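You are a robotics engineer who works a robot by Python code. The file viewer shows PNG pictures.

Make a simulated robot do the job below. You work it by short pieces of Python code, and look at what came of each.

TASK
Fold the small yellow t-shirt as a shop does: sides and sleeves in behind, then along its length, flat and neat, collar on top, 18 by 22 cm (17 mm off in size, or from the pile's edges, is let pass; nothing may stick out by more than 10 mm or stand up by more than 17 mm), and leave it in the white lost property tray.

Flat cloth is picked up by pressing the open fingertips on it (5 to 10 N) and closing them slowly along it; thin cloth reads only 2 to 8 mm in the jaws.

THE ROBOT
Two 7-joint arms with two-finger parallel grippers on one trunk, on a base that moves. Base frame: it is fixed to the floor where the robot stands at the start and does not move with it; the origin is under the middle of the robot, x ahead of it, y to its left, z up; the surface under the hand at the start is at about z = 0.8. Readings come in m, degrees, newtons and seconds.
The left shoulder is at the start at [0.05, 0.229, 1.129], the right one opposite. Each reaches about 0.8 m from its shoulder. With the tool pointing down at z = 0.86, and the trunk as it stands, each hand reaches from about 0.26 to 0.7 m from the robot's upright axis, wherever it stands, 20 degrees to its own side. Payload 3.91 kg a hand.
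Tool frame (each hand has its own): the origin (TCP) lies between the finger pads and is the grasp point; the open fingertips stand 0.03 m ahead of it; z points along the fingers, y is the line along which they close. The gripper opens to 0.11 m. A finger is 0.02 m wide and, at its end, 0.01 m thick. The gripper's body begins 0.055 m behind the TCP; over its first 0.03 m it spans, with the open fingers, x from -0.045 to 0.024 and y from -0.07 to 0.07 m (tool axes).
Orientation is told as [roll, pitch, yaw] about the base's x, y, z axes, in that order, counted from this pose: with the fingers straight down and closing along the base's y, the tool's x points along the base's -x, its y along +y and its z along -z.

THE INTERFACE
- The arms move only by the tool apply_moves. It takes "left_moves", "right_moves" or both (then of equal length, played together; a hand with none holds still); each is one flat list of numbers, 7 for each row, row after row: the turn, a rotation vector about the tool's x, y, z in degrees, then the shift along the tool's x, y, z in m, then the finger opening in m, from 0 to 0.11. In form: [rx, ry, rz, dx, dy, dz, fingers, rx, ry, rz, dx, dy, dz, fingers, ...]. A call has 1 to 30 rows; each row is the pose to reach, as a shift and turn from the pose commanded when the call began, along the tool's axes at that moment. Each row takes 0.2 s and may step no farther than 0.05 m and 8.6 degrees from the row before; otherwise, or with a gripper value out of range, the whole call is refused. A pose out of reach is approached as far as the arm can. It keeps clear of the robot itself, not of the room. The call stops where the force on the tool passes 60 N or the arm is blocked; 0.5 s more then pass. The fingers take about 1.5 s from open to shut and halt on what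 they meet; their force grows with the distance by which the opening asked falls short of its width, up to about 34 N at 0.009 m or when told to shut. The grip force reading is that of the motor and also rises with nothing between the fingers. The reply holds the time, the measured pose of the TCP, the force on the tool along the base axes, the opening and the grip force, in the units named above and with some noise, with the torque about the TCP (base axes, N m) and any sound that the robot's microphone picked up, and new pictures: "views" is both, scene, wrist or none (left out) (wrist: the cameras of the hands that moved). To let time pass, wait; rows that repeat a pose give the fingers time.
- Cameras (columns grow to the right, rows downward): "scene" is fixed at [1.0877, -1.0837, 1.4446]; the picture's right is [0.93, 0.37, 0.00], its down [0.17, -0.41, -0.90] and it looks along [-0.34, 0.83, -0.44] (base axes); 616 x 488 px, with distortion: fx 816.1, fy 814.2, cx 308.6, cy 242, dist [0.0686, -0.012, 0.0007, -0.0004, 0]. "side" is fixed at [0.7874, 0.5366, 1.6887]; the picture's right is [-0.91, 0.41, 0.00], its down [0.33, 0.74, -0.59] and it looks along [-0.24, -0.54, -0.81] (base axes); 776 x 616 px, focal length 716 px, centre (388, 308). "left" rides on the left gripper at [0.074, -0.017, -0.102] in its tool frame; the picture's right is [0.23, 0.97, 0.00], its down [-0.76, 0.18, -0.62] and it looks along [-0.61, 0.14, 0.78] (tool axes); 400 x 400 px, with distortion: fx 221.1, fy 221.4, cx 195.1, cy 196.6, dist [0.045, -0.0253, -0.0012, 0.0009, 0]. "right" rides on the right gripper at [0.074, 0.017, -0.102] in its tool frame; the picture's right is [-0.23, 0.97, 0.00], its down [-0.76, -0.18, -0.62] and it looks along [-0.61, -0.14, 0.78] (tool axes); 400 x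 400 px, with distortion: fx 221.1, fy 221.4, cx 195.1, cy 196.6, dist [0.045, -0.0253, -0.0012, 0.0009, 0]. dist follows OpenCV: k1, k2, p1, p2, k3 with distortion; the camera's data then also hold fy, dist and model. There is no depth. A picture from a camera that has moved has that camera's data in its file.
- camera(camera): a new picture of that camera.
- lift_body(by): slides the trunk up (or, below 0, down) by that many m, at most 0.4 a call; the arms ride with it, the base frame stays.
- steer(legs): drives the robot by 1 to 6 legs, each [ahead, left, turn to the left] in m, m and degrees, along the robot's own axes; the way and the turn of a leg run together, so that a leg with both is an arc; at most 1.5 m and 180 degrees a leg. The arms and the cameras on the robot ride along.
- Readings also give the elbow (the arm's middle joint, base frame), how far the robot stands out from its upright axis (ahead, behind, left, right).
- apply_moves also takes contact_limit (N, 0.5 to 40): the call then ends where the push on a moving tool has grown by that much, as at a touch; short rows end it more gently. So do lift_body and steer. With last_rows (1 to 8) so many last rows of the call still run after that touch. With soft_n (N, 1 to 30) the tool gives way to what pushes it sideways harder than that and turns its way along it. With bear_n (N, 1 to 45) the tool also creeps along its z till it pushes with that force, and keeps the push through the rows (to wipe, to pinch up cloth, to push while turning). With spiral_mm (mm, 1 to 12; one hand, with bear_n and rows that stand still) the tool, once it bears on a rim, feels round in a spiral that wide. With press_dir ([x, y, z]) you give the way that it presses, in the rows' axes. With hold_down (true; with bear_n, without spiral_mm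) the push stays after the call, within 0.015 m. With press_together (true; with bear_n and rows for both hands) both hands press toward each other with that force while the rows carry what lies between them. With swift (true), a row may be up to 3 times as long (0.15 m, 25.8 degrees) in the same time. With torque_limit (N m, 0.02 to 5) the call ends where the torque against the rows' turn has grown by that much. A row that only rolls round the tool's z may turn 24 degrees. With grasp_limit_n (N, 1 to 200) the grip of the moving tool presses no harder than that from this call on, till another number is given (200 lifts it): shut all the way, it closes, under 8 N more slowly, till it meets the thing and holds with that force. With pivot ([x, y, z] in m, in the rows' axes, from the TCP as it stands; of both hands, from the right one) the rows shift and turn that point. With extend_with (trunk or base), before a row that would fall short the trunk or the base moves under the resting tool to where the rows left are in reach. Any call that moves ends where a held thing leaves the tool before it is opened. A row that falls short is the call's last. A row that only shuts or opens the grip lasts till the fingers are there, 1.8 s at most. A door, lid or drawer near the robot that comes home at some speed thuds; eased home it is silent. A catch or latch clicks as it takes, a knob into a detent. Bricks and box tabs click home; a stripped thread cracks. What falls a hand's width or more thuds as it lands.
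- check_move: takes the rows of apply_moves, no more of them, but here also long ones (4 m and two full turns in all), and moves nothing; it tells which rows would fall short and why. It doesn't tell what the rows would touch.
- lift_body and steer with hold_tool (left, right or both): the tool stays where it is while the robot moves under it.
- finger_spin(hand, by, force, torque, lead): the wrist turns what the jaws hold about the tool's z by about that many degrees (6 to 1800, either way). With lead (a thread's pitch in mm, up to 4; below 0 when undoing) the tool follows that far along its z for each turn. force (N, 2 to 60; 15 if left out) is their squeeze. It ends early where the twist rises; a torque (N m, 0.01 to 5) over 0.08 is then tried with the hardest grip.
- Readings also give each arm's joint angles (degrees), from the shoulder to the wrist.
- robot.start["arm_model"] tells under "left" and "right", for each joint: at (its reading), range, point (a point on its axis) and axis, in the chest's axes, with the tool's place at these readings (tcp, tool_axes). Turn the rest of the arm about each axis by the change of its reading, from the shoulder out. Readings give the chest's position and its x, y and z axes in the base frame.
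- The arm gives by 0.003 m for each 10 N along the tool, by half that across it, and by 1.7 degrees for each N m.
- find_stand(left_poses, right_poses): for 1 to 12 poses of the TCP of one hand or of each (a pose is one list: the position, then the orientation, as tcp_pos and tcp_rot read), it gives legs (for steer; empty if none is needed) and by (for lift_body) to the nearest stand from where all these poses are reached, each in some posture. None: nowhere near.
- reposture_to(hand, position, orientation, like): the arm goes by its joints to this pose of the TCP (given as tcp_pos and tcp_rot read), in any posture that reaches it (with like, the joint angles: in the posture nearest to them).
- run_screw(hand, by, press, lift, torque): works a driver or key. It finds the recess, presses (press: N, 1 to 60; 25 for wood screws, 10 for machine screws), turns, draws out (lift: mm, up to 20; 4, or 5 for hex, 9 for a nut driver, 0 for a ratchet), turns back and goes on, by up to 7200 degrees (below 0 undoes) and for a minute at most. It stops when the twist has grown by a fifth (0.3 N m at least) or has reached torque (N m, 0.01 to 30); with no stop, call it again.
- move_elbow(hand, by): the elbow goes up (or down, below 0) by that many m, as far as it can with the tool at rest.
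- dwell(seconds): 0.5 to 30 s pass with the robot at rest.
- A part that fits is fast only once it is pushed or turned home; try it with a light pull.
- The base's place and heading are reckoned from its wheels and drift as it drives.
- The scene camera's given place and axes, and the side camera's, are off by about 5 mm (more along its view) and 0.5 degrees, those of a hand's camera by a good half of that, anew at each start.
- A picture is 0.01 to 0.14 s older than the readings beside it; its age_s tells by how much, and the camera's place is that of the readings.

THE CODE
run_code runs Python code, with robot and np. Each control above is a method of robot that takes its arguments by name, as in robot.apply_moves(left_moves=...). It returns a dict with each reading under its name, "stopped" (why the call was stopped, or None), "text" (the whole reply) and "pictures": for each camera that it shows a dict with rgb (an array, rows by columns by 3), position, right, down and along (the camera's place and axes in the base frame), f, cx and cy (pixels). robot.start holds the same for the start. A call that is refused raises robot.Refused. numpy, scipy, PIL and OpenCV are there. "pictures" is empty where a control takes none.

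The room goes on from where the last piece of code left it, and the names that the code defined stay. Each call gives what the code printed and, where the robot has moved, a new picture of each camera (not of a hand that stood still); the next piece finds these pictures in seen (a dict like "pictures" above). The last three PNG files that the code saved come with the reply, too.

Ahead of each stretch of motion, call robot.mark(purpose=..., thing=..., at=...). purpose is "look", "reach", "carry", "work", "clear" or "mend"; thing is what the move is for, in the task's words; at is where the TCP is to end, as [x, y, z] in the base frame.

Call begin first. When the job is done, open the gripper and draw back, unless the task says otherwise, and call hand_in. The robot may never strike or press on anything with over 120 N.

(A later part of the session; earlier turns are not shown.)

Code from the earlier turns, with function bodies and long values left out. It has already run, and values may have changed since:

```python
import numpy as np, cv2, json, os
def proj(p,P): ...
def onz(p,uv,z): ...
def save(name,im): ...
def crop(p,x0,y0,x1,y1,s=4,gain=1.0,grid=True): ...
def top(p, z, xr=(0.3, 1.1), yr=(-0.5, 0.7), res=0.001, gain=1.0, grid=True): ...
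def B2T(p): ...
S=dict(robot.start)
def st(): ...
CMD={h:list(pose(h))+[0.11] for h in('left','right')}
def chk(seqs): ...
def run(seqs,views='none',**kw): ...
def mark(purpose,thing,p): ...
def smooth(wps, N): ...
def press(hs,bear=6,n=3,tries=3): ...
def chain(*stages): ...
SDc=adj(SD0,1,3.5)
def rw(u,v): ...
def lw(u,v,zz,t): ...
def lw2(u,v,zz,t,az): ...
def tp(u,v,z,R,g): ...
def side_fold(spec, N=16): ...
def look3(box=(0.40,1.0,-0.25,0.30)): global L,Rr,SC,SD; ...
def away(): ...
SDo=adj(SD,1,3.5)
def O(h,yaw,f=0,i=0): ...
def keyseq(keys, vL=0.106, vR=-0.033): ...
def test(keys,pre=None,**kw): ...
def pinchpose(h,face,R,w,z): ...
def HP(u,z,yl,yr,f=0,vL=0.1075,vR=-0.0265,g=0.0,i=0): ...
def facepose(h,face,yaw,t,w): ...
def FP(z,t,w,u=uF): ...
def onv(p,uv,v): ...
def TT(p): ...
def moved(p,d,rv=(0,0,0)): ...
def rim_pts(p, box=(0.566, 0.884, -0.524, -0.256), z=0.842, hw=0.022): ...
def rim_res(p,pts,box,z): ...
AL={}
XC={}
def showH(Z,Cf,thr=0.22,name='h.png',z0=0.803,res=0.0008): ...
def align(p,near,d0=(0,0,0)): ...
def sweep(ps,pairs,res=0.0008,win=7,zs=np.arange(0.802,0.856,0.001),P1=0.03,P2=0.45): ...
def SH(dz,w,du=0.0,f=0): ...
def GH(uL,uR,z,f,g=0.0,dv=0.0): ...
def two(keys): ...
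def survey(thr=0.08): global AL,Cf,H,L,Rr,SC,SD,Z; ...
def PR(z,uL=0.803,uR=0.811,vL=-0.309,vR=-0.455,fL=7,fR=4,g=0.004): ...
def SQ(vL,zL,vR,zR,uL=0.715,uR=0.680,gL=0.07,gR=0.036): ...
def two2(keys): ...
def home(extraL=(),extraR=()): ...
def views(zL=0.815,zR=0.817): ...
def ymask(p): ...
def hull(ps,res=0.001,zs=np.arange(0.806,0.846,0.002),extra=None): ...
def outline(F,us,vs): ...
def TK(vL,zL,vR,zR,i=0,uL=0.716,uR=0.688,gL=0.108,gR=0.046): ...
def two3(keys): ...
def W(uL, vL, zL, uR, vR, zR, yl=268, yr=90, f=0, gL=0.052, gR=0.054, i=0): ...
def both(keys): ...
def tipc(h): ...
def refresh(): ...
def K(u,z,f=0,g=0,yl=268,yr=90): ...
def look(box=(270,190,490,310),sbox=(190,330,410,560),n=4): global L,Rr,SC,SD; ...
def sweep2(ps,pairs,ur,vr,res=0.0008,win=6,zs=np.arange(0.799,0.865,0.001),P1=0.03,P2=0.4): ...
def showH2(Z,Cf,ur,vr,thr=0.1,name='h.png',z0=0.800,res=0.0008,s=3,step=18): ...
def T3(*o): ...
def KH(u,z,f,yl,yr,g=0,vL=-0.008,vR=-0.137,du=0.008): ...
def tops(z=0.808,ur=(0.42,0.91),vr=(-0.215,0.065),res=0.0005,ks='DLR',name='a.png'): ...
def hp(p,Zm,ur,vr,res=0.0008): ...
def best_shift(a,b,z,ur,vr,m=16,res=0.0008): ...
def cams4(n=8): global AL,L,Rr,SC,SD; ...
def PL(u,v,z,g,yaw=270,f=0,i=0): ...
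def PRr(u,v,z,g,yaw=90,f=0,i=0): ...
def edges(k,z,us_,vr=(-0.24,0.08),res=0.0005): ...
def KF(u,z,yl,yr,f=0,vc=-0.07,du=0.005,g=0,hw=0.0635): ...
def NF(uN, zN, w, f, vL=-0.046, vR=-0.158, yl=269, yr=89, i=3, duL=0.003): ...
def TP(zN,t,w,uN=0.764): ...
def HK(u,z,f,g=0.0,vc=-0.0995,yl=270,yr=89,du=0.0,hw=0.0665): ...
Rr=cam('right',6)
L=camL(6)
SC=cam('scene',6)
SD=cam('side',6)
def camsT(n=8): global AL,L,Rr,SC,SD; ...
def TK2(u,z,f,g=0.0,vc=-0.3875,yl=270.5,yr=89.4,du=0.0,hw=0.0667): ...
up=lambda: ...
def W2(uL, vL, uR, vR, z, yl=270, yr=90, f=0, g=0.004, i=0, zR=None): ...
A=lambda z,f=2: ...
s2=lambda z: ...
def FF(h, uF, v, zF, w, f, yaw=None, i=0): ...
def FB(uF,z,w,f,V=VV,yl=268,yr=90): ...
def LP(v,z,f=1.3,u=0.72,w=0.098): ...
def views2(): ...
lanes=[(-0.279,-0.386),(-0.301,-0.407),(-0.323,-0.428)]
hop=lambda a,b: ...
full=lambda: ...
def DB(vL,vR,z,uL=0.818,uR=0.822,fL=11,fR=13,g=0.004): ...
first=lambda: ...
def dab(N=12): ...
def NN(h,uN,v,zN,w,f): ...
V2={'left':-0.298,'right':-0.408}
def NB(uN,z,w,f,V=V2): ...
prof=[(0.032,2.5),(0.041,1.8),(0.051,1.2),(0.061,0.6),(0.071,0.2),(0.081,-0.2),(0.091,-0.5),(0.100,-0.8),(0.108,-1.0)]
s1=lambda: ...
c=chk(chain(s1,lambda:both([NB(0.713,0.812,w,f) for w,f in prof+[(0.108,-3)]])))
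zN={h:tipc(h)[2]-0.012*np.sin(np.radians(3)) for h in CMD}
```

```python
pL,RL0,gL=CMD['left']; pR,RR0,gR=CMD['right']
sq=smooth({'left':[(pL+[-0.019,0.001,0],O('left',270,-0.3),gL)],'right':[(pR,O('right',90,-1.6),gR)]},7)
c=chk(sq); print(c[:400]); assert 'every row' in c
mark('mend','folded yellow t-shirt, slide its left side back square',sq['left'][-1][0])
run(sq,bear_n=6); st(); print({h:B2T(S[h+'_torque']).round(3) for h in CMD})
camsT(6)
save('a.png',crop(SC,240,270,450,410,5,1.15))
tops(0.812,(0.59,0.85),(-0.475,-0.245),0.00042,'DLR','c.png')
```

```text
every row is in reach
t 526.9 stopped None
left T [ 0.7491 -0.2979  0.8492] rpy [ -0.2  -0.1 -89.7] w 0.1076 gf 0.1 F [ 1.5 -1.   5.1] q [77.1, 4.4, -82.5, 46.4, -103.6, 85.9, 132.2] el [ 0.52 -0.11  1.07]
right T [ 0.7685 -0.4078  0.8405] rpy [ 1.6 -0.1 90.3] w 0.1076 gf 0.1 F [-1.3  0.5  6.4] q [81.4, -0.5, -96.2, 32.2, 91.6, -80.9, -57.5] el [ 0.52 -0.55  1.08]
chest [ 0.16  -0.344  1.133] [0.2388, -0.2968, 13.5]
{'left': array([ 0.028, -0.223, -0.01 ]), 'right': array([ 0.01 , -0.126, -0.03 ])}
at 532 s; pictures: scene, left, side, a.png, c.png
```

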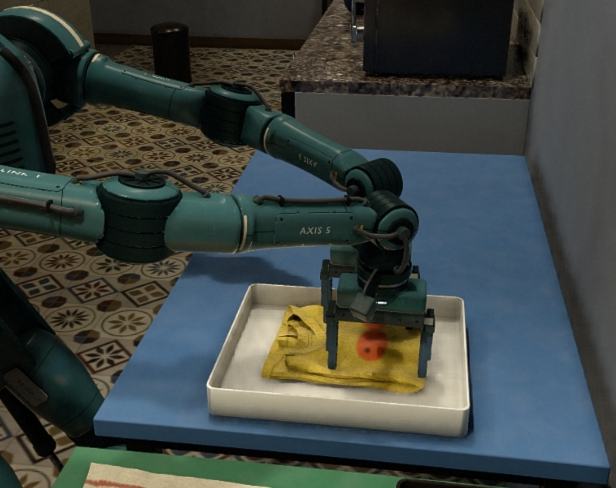

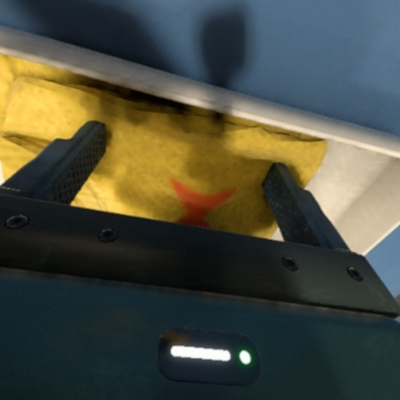

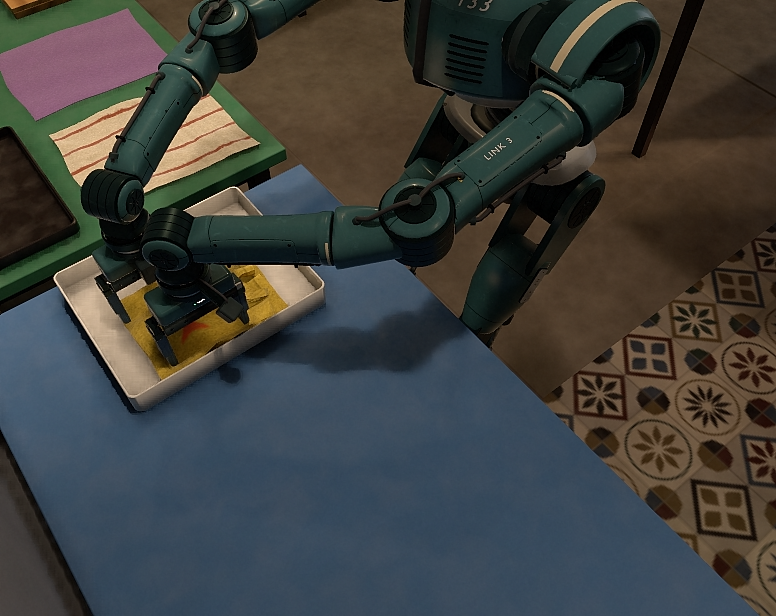

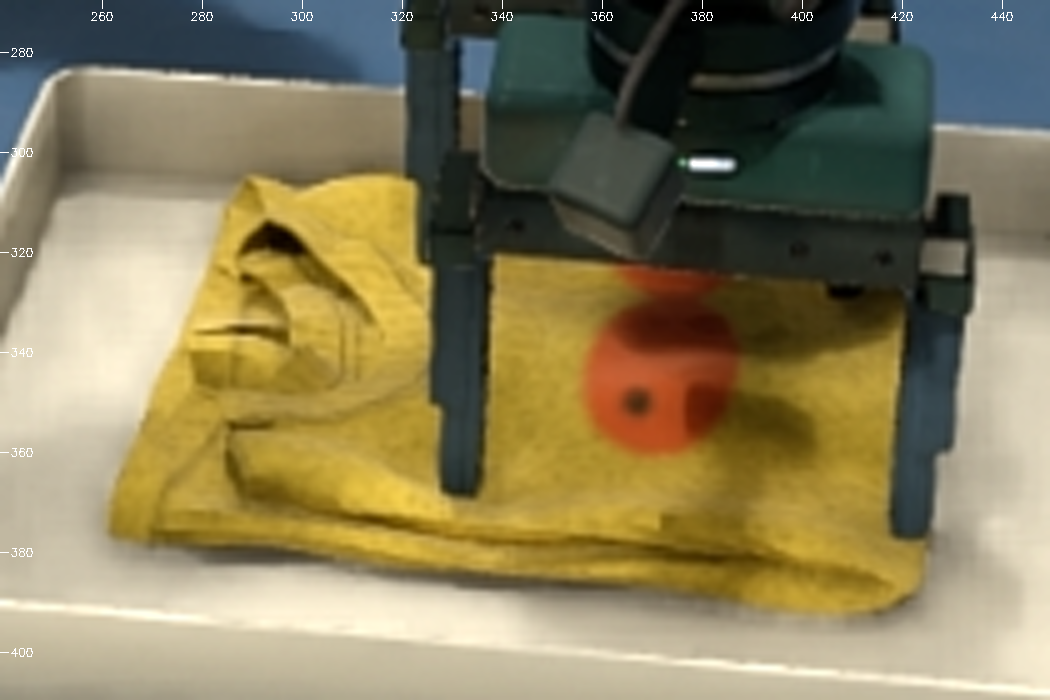

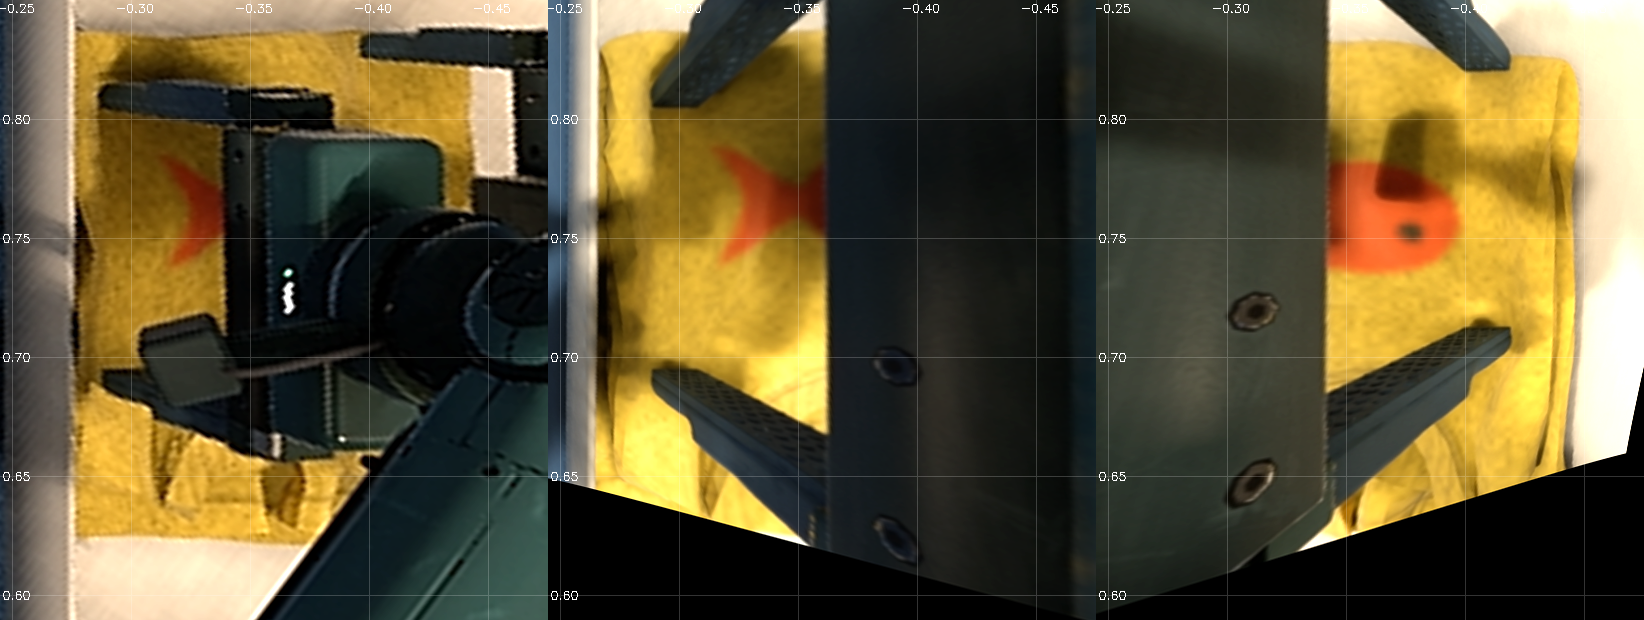

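```python
pL,RL0,gL=CMD['left']
mark('mend','folded yellow t-shirt, slide its left side back square',pL+[-0.006,0,0])
run(smooth({'left':[(pL+[-0.006,0.001,0],RL0,gL)]},3),bear_n=5)
def away():
    pL,RL0,gL=CMD['left']; pR,RR0,gR=CMD['right']
    return smooth({'left':[(pL+[0,0,0.04],RL0,gL),tp(0.67,-0.28,0.925,O('left',262,3),min(gL,0.05)),tp(0.592,-0.272,0.955,O('left',250,5),0.008)],
           'right':[(pR+[0,0,0.04],RR0,gR),tp(0.68,-0.43,0.92,O('right',97,3),min(gR,0.05)),tp(0.592,-0.46,0.95,O('right',106,5),0.008)]},14)
sq=away(); c=chk(sq); assert 'every row' in c,c
mark('look','folded yellow t-shirt',sq['right'][-1][0])
run(sq); st(); UR=(0.595,0.85); survey()
def views2():
    save('a.png',np.vstack([np.array(crop(SC,240,285,440,405,5.5,1.1))[:660,:1100],np.array(crop(SD,105,225,305,385,5.5,1.3))[:880,:1100]]))
    ims=[np.array(top(AL[k],z,(0.595,0.845),(-0.475,-0.245),0.00038,g))[:655,:600] for k,g,z in (('L',1.0,0.82),('R',1.1,0.82),('D',1.25,0.815))]
    save('b.png',np.hstack(ims))
views2()
us_=np.arange(0.62,0.835,0.02)
for k,z in (('R',0.808),('C',0.807)): print(k,z,[(e[0],e[2]) for e in edges(k,z,us_,(-0.50,-0.40)) if e])
def uedges(k,z,vs_,ur=(0.58,0.87),res=0.0005):
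    p=AL[k]; M=ymask(p); uu=np.arange(ur[0],ur[1],res); out=[]
    for v in vs_:
        uv=proj(p,np.stack([uu,np.full(len(uu),v),np.full(len(uu),z)],1)).astype(np.float32)
        m=cv2.remap(M,uv[None,:,0],uv[None,:,1],cv2.INTER_LINEAR)[0]>0.5; j=np.where(m)[0]
        if len(j): out.append((round(float(v),3),round(float(uu[j[0]]),3),round(float(uu[j[-1]]),3),round(float(uu[j[-1]]-uu[j[0]]),3)))
    return out
for k,z in (('D',0.81),('C',0.81)): print(k,uedges(k,z,np.arange(-0.285,-0.44,-0.025)))
```

```text
t 536.6 stopped None
left T [ 0.5897 -0.2709  0.9837] rpy [   4.     1.7 -110.3] w 0.0097 gf 0.1 F [ 0.1 -0.4  0.1] q [84.9, 27.9, -76.5, 106.3, -95.6, 101.2, 146.7] el [0.49 0.01 1.11]
right T [ 0.5888 -0.46    0.9776] rpy [ -4.6   1.4 105.8] w 0.0086 gf 0.2 F [-0.5  0.  -0.6] q [97.6, 36.3, -92.5, 110.2, 91.8, -88.5, -32.2] el [ 0.47 -0.74  1.17]
chest [ 0.161 -0.344  1.132] [0.2388, -0.2968, 13.5]
L [-0.0011 -0.0001 -0.0109  0.0011  0.0025  0.005 ] 23
R [-0.0023 -0.0009 -0.0014 -0.0005 -0.0005  0.0013] 19
height pct [11. 18. 21. 23. 27. 34.]
R 0.808 [(0.62, -0.443), (0.64, -0.444), (0.66, -0.442), (0.68, -0.444), (0.7, -0.447), (0.72, -0.446), (0.74, -0.446), (0.76, -0.445), (0.78, -0.446), (0.8, -0.447), (0.82, -0.445)]
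C 0.807 [(0.62, -0.446), (0.64, -0.449), (0.66, -0.446), (0.68, -0.446), (0.7, -0.45), (0.72, -0.449), (0.74, -0.449), (0.76, -0.448), (0.78, -0.45), (0.8, -0.451), (0.82, -0.448)]
D [(-0.285, 0.613, 0.828, 0.215), (-0.31, 0.617, 0.828, 0.211), (-0.335, 0.616, 0.83, 0.214), (-0.36, 0.616, 0.832, 0.216), (-0.385, 0.616, 0.831, 0.215), (-0.41, 0.615, 0.833, 0.218), (-0.435, 0.617, 0.83, 0.213)]
C [(-0.285, 0.617, 0.827, 0.21), (-0.31, 0.618, 0.828, 0.21), (-0.335, 0.618, 0.828, 0.21), (-0.36, 0.617, 0.831, 0.214), (-0.385, 0.617, 0.831, 0.214), (-0.41, 0.616, 0.832, 0.216), (-0.435, 0.615, 0.831, 0.215)]
at 537 s; pictures: scene, right, left, side, h.png, a.png, b.png
```

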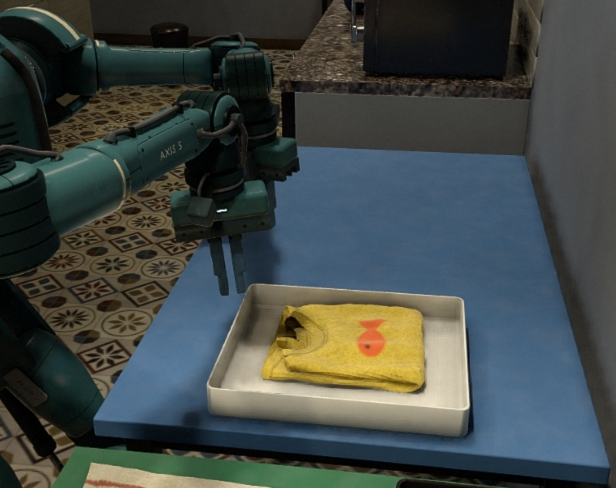

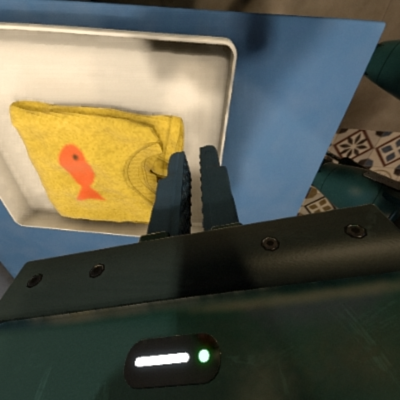

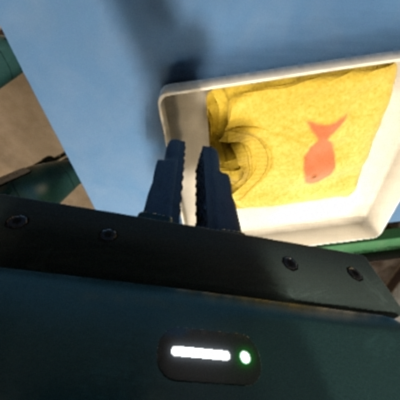

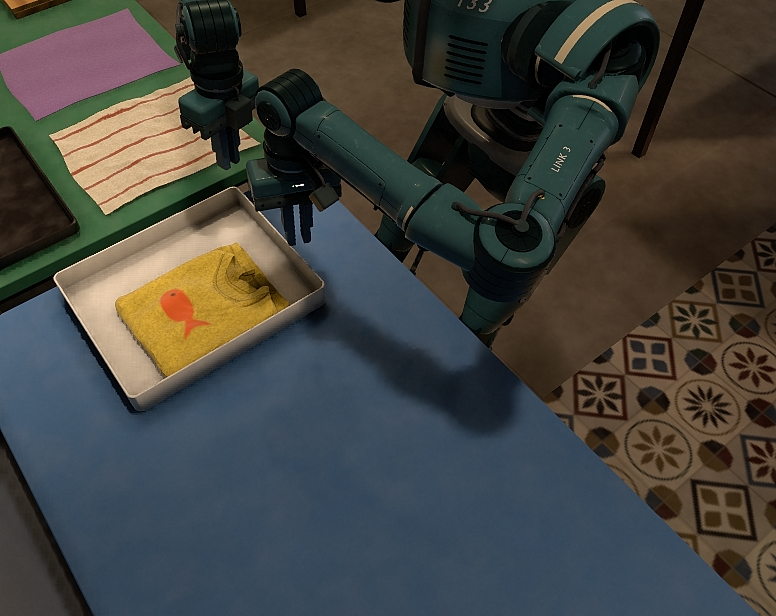

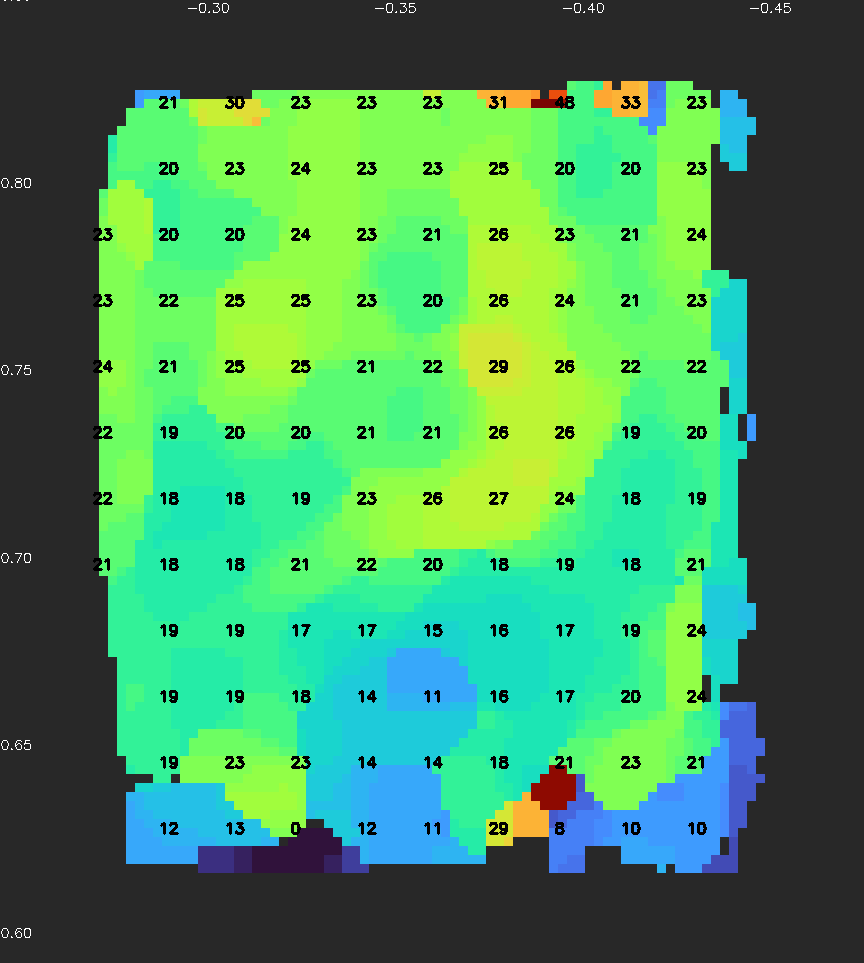

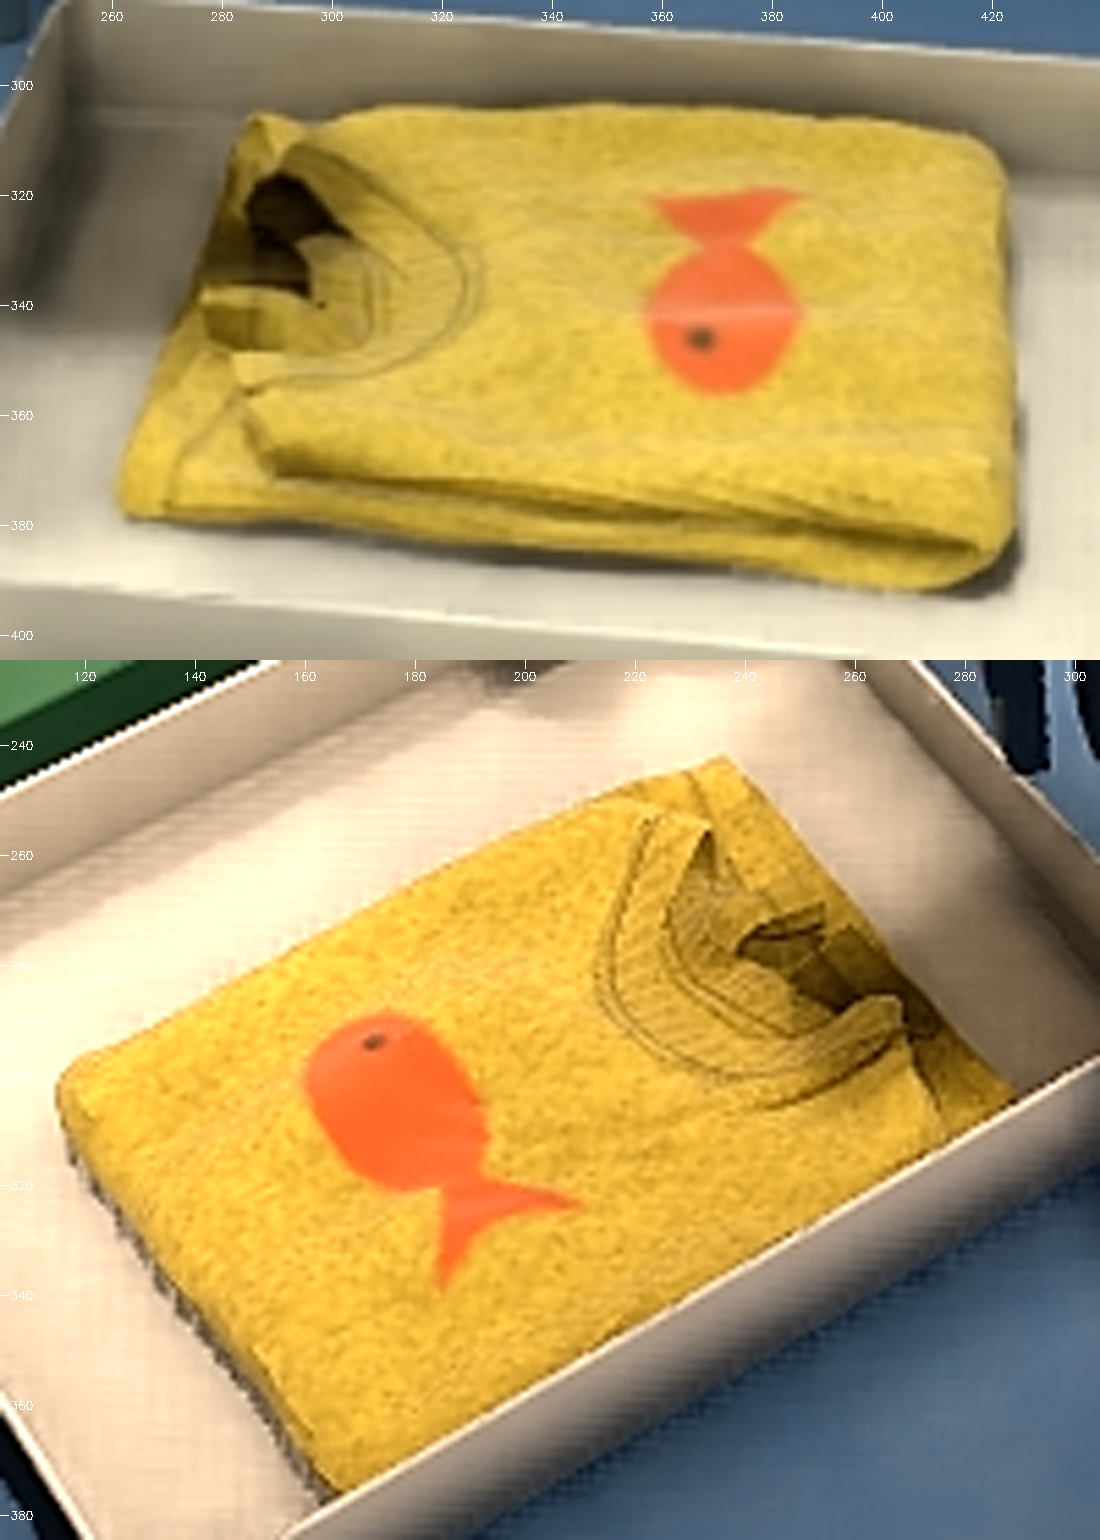

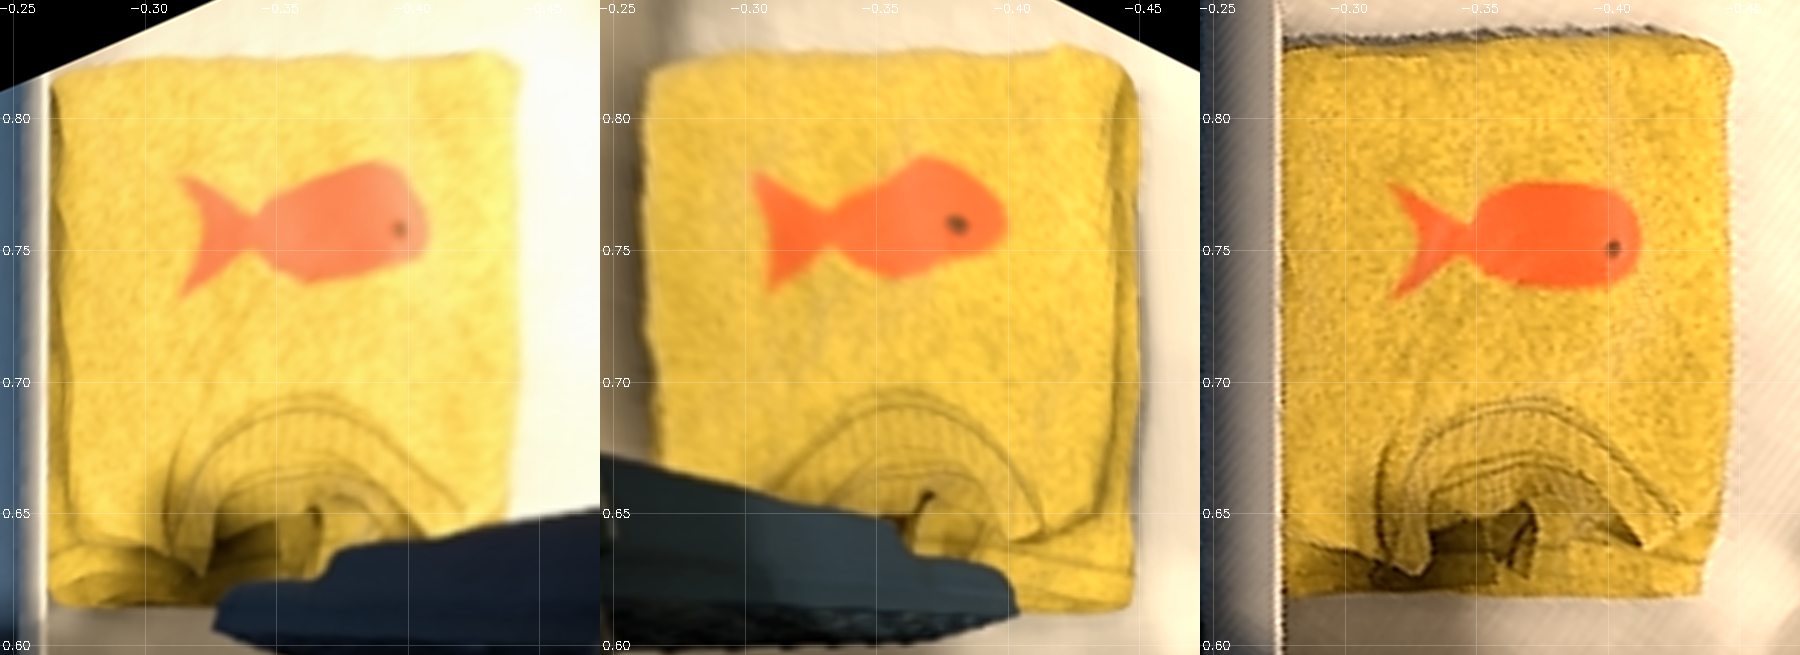

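```python
save('a.png',np.vstack([crop(SC,255,295,335,390,11,1.15)[:1040,:880]]))
save('b.png',crop(SD,205,235,300,320,11,1.35))
save('c.png',np.hstack([crop(L,195,75,275,205,8,1.2)[:1040],crop(Rr,120,100,200,230,8,1.25)[:1040]]))
```

```text
at 537 s; pictures: a.png, b.png, c.png
```

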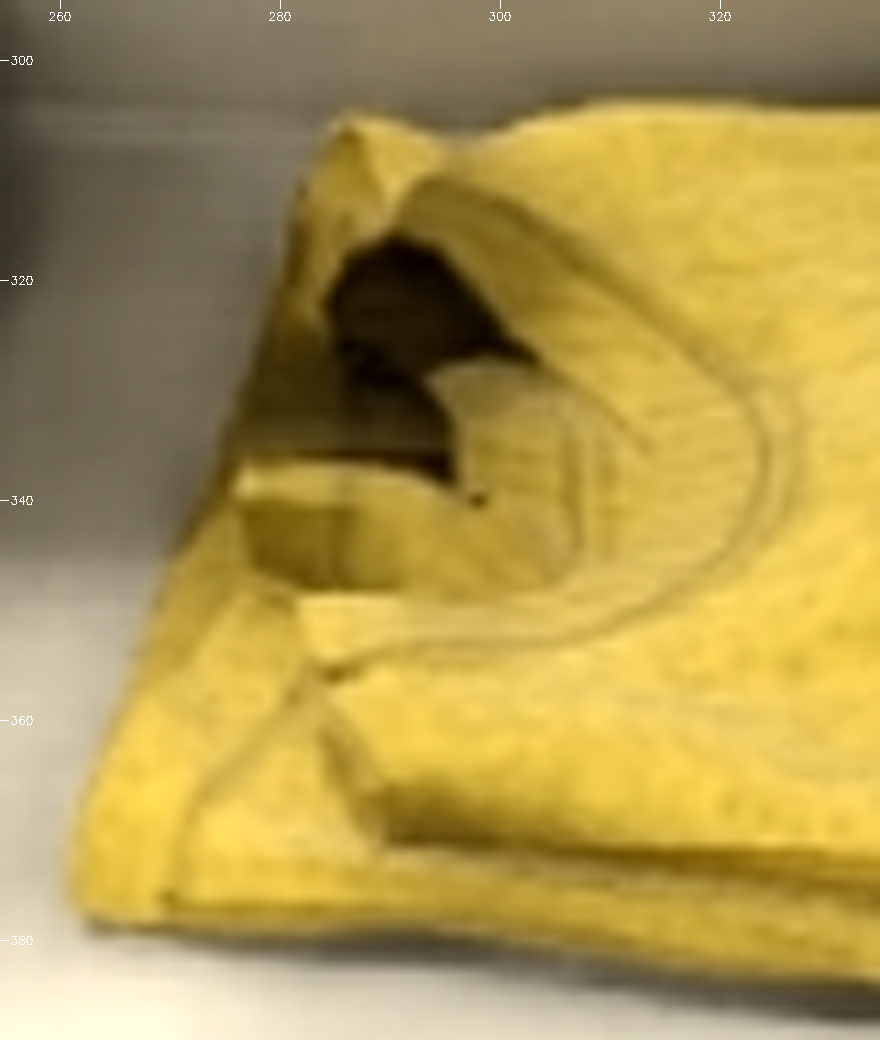

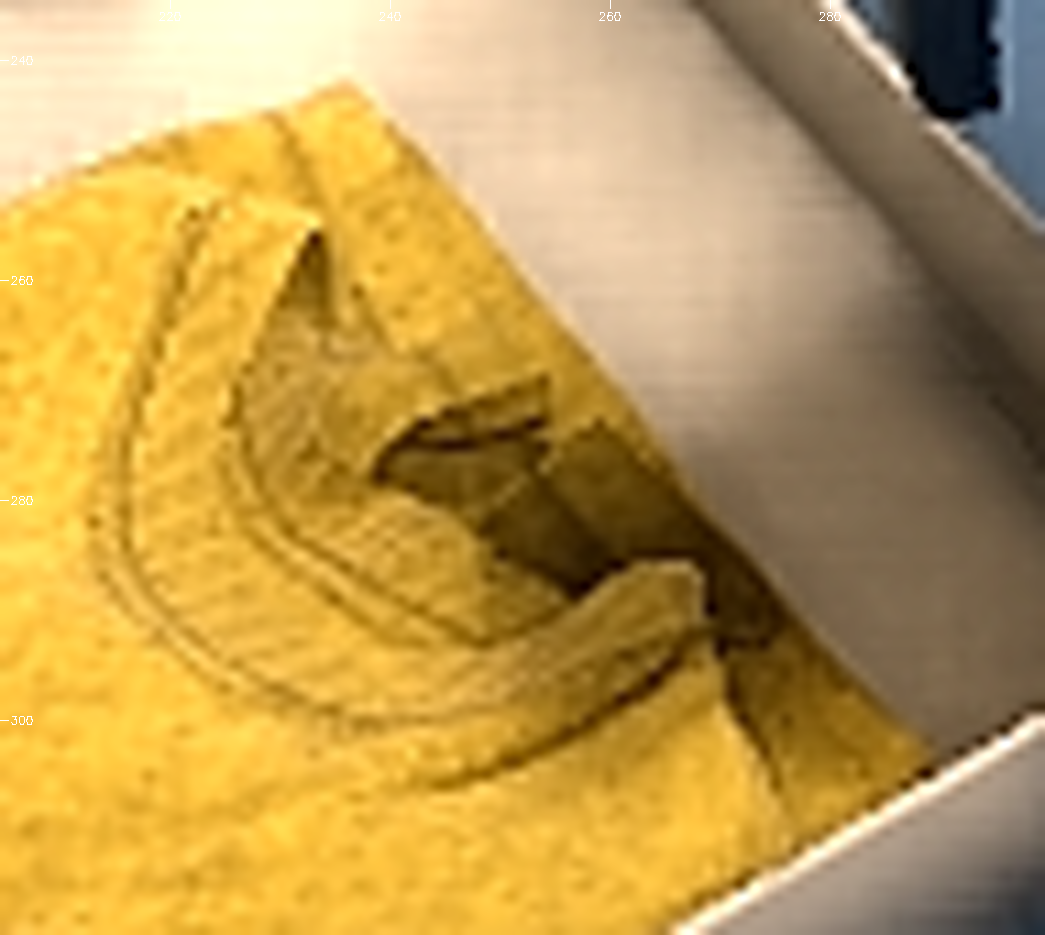

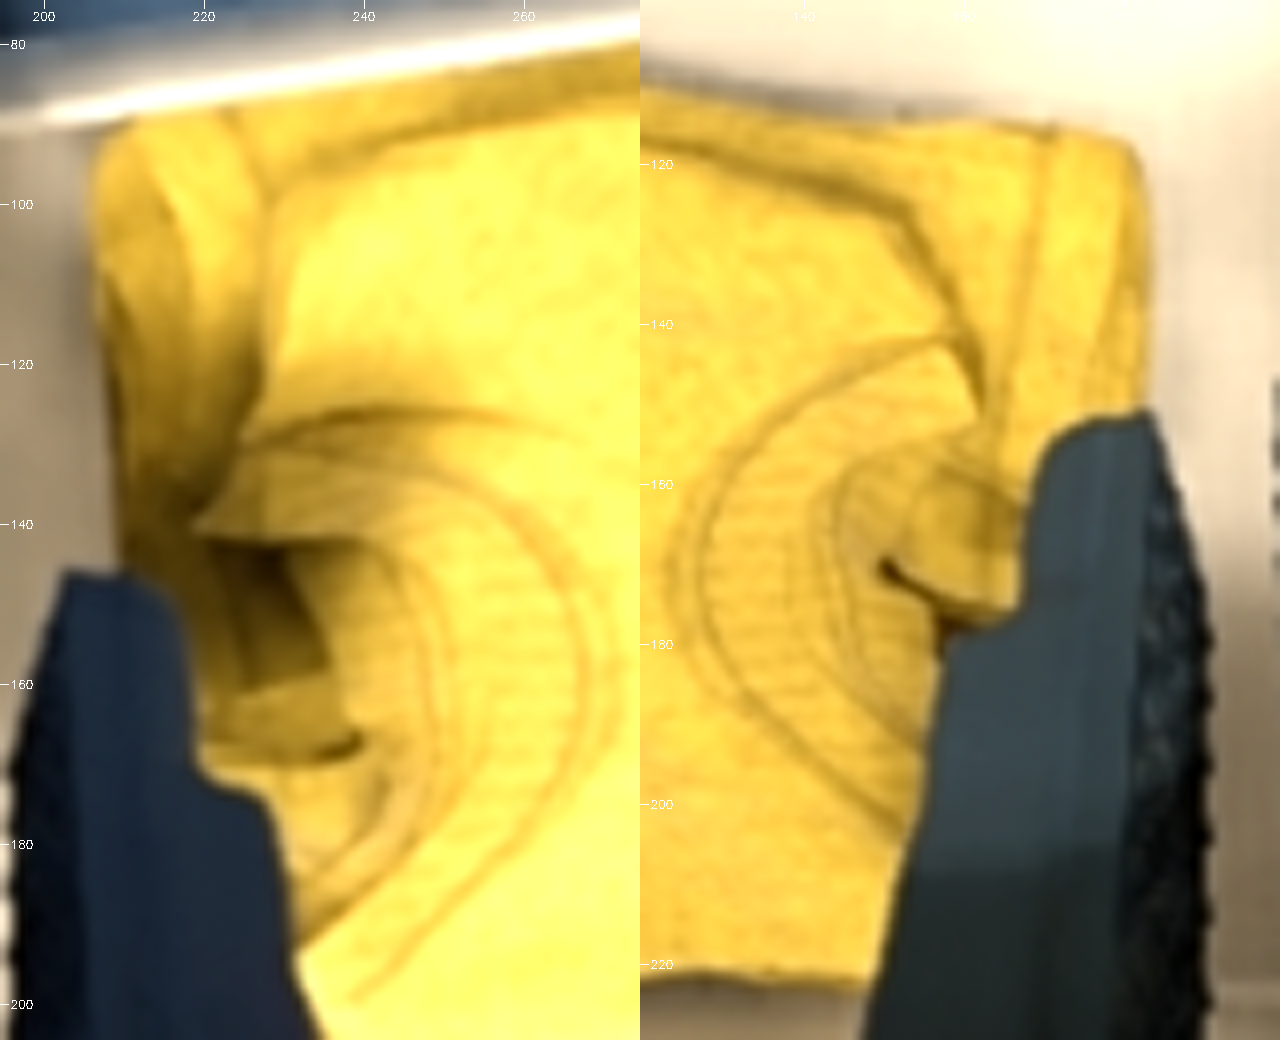

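```python
print('neck L'); T3(('L',(218.5,140.3)),('D',(268,286)),('C',(284.5,323)))
print('neck R'); T3(('R',(162,152)),('D',(233.3,255.3)),('C',(281.5,348.5)))
print('hem R corner'); T3(('R',(181,118)),('D',(236,242.3)),('C',(261,376)))
print('shoulder R'); T3(('R',(153,126)),('C',(288.5,370)))
for uv in ((206,97),(207.5,115),(209.5,143)): print('hem L',onz(AL['L'],uv,0.807).round(4))
for uv in ((183,130),(183,148)): print('hem R',onz(AL['R'],uv,0.807).round(4))
for uv in ((248,256),(262,273),(278,292),(289,303)): print('hem D',onz(AL['D'],uv,0.807).round(4))
print('shoulder L',onz(AL['L'],(229,98),0.82).round(4),onz(AL['L'],(225,129),0.82).round(4))
us,vs,V=hull(AL); F=V[:10].any(0)
from scipy import ndimage
lab,n=ndimage.label(F); F=lab==np.argmax(np.bincount(lab[lab>0])); outline(F,us,vs)
```

```text
neck L
[ 0.6276 -0.3234  0.8176] [[[1.1, 0.6]], [[0.2, 0.7]], [[-1.0, -0.2]]]
neck R
[ 0.6391 -0.4034  0.8264] [[[-0.9, -0.1]], [[0.9, -0.4]], [[0.4, 0.3]]]
hem R corner
[ 0.6171 -0.4412  0.8066] [[[-0.2, -0.2]], [[0.1, 0.0]], [[0.0, -0.1]]]
shoulder R
[ 0.6519 -0.4294  0.8108] [[[-0.4, 0.2]], [[-0.3, 0.2]]]
hem L [[ 0.6161 -0.2732  0.807 ]]
hem L [[ 0.6162 -0.2934  0.807 ]]
hem L [[ 0.6158 -0.3292  0.807 ]]
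hem R [[ 0.6141 -0.4263  0.807 ]]
hem R [[ 0.6137 -0.4017  0.807 ]]
hem D [[ 0.617  -0.4041  0.807 ]]
hem D [[ 0.6176 -0.3605  0.807 ]]
hem D [[ 0.6179 -0.3132  0.807 ]]
hem D [[ 0.6159 -0.2851  0.807 ]]
shoulder L [[ 0.6399 -0.2744  0.82  ]] [[ 0.6345 -0.3083  0.82  ]]
min rect [183. 217.] 90.0 fill 0.978
u 0.62  v -0.266 -0.442  w 0.176
u 0.64  v -0.266 -0.444  w 0.178
u 0.66  v -0.265 -0.444  w 0.179
u 0.68  v -0.265 -0.446  w 0.181
u 0.70  v -0.265 -0.447  w 0.182
u 0.72  v -0.265 -0.447  w 0.182
u 0.74  v -0.265 -0.446  w 0.181
u 0.76  v -0.265 -0.446  w 0.181
u 0.78  v -0.265 -0.446  w 0.181
u 0.80  v -0.265 -0.446  w 0.181
v -0.31  u 0.617 0.828  l 0.211
v -0.33  u 0.617 0.828  l 0.211
v -0.35  u 0.617 0.830  l 0.213
v -0.37  u 0.616 0.832  l 0.216
v -0.39  u 0.616 0.831  l 0.215
v -0.41  u 0.615 0.832  l 0.217
v -0.43  u 0.616 0.832  l 0.216
at 537 s; pictures: none, as the robot has not moved
```

```python
found=[]
def scan(name,o,d=0):
    if isinstance(o,dict):
        if 'rgb' in o and hasattr(o['rgb'],'shape'): found.append((name,o)); return
        if d<3:
            for k,v in list(o.items()): scan(name+'.'+str(k),v,d+1)
    elif isinstance(o,(list,tuple)) and d<2 and len(o)<20:
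        for i,v in enumerate(o): scan(name+'[%d]'%i,v,d+1)
for k,v in list(globals().items()):
    if not k.startswith('_') and k not in('found',): scan(k,v)
scan('start',robot.start)
seenid={}; th=[]
for n,o in found:
    key=(o['rgb'].shape,float(o['rgb'][::7,::7].sum()))
    if key in seenid: continue
    seenid[key]=n; im=cv2.resize(np.clip(o['rgb'],0,255).astype(np.uint8),(260,220),interpolation=cv2.INTER_AREA); cv2.putText(im,n[:24],(3,14),0,0.5,(255,255,255),1); th.append(im)
print(len(th),list(seenid.values()))
while len(th)%7: th.append(np.zeros_like(th[0]))
save('a.png',np.vstack([np.hstack(th[i:i+7]) for i in range(0,len(th),7)]))
```

```text
43 ['seen.scene', 'seen.right', 'seen.left', 'seen.side', 'P0.scene', 'P0.right', 'P0.left', 'P0.side', 'r.pictures.scene', 'L', 'Rr', 'SD', 'SC', 'L1', 'L2', 'Rr1', 'SCc', 'SD2', 'Lc', 'SDc', 'q', 'R1', 'Lp', 'Rp', 'R2', 'SDo', 'SCa', 'SDa', 'cams.L', 'cams.R', 'cams.C', 'cams.D', 'SC1', 'G.v.pics.L', 'G.v.pics.Rr', 'G.v.pics.SD', 'G.v.pics.SC', 'G.v.pics.L1', 'G.v.pics.R1', 'G.v.AL0.C', 'G.v.AL0.D', 'G.v.AL0.R', 'G.v.AL0.L']
at 537 s; pictures: a.png
```

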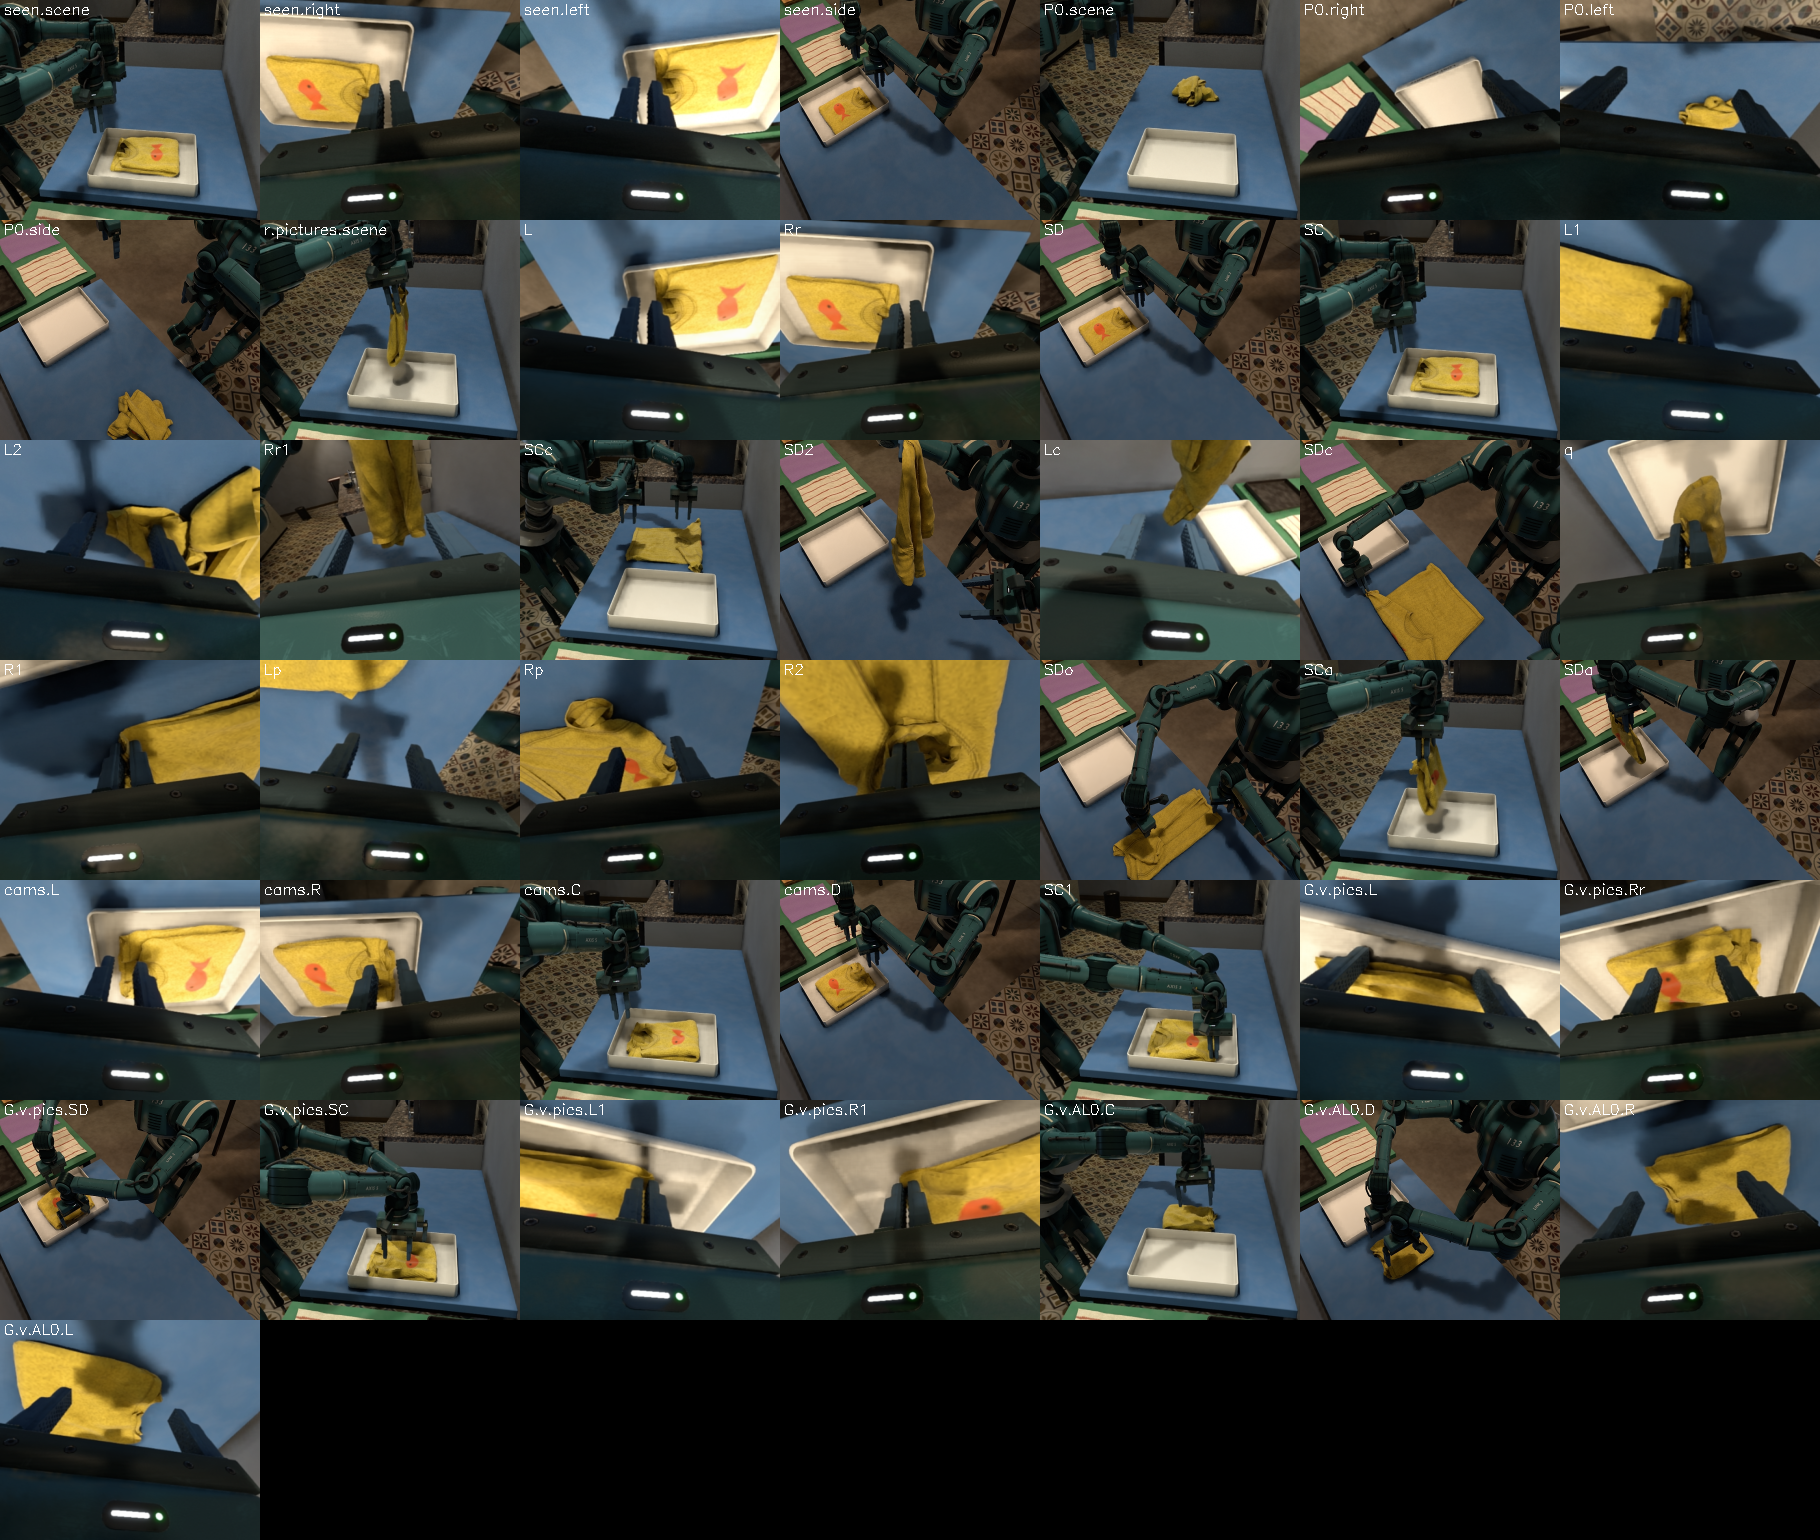

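```python
a=top(moved(SDc,XC['D'][:3],XC['D'][3:]),0.804,(0.40,0.95),(-0.25,0.35),0.0006,1.3)
b=top(moved(SDo,XC['D'][:3],XC['D'][3:]),0.807,(0.40,0.95),(-0.25,0.25),0.0006,1.3)
save('a.png',np.hstack([a,b]))
```

```text
at 537 s; pictures: a.png
```

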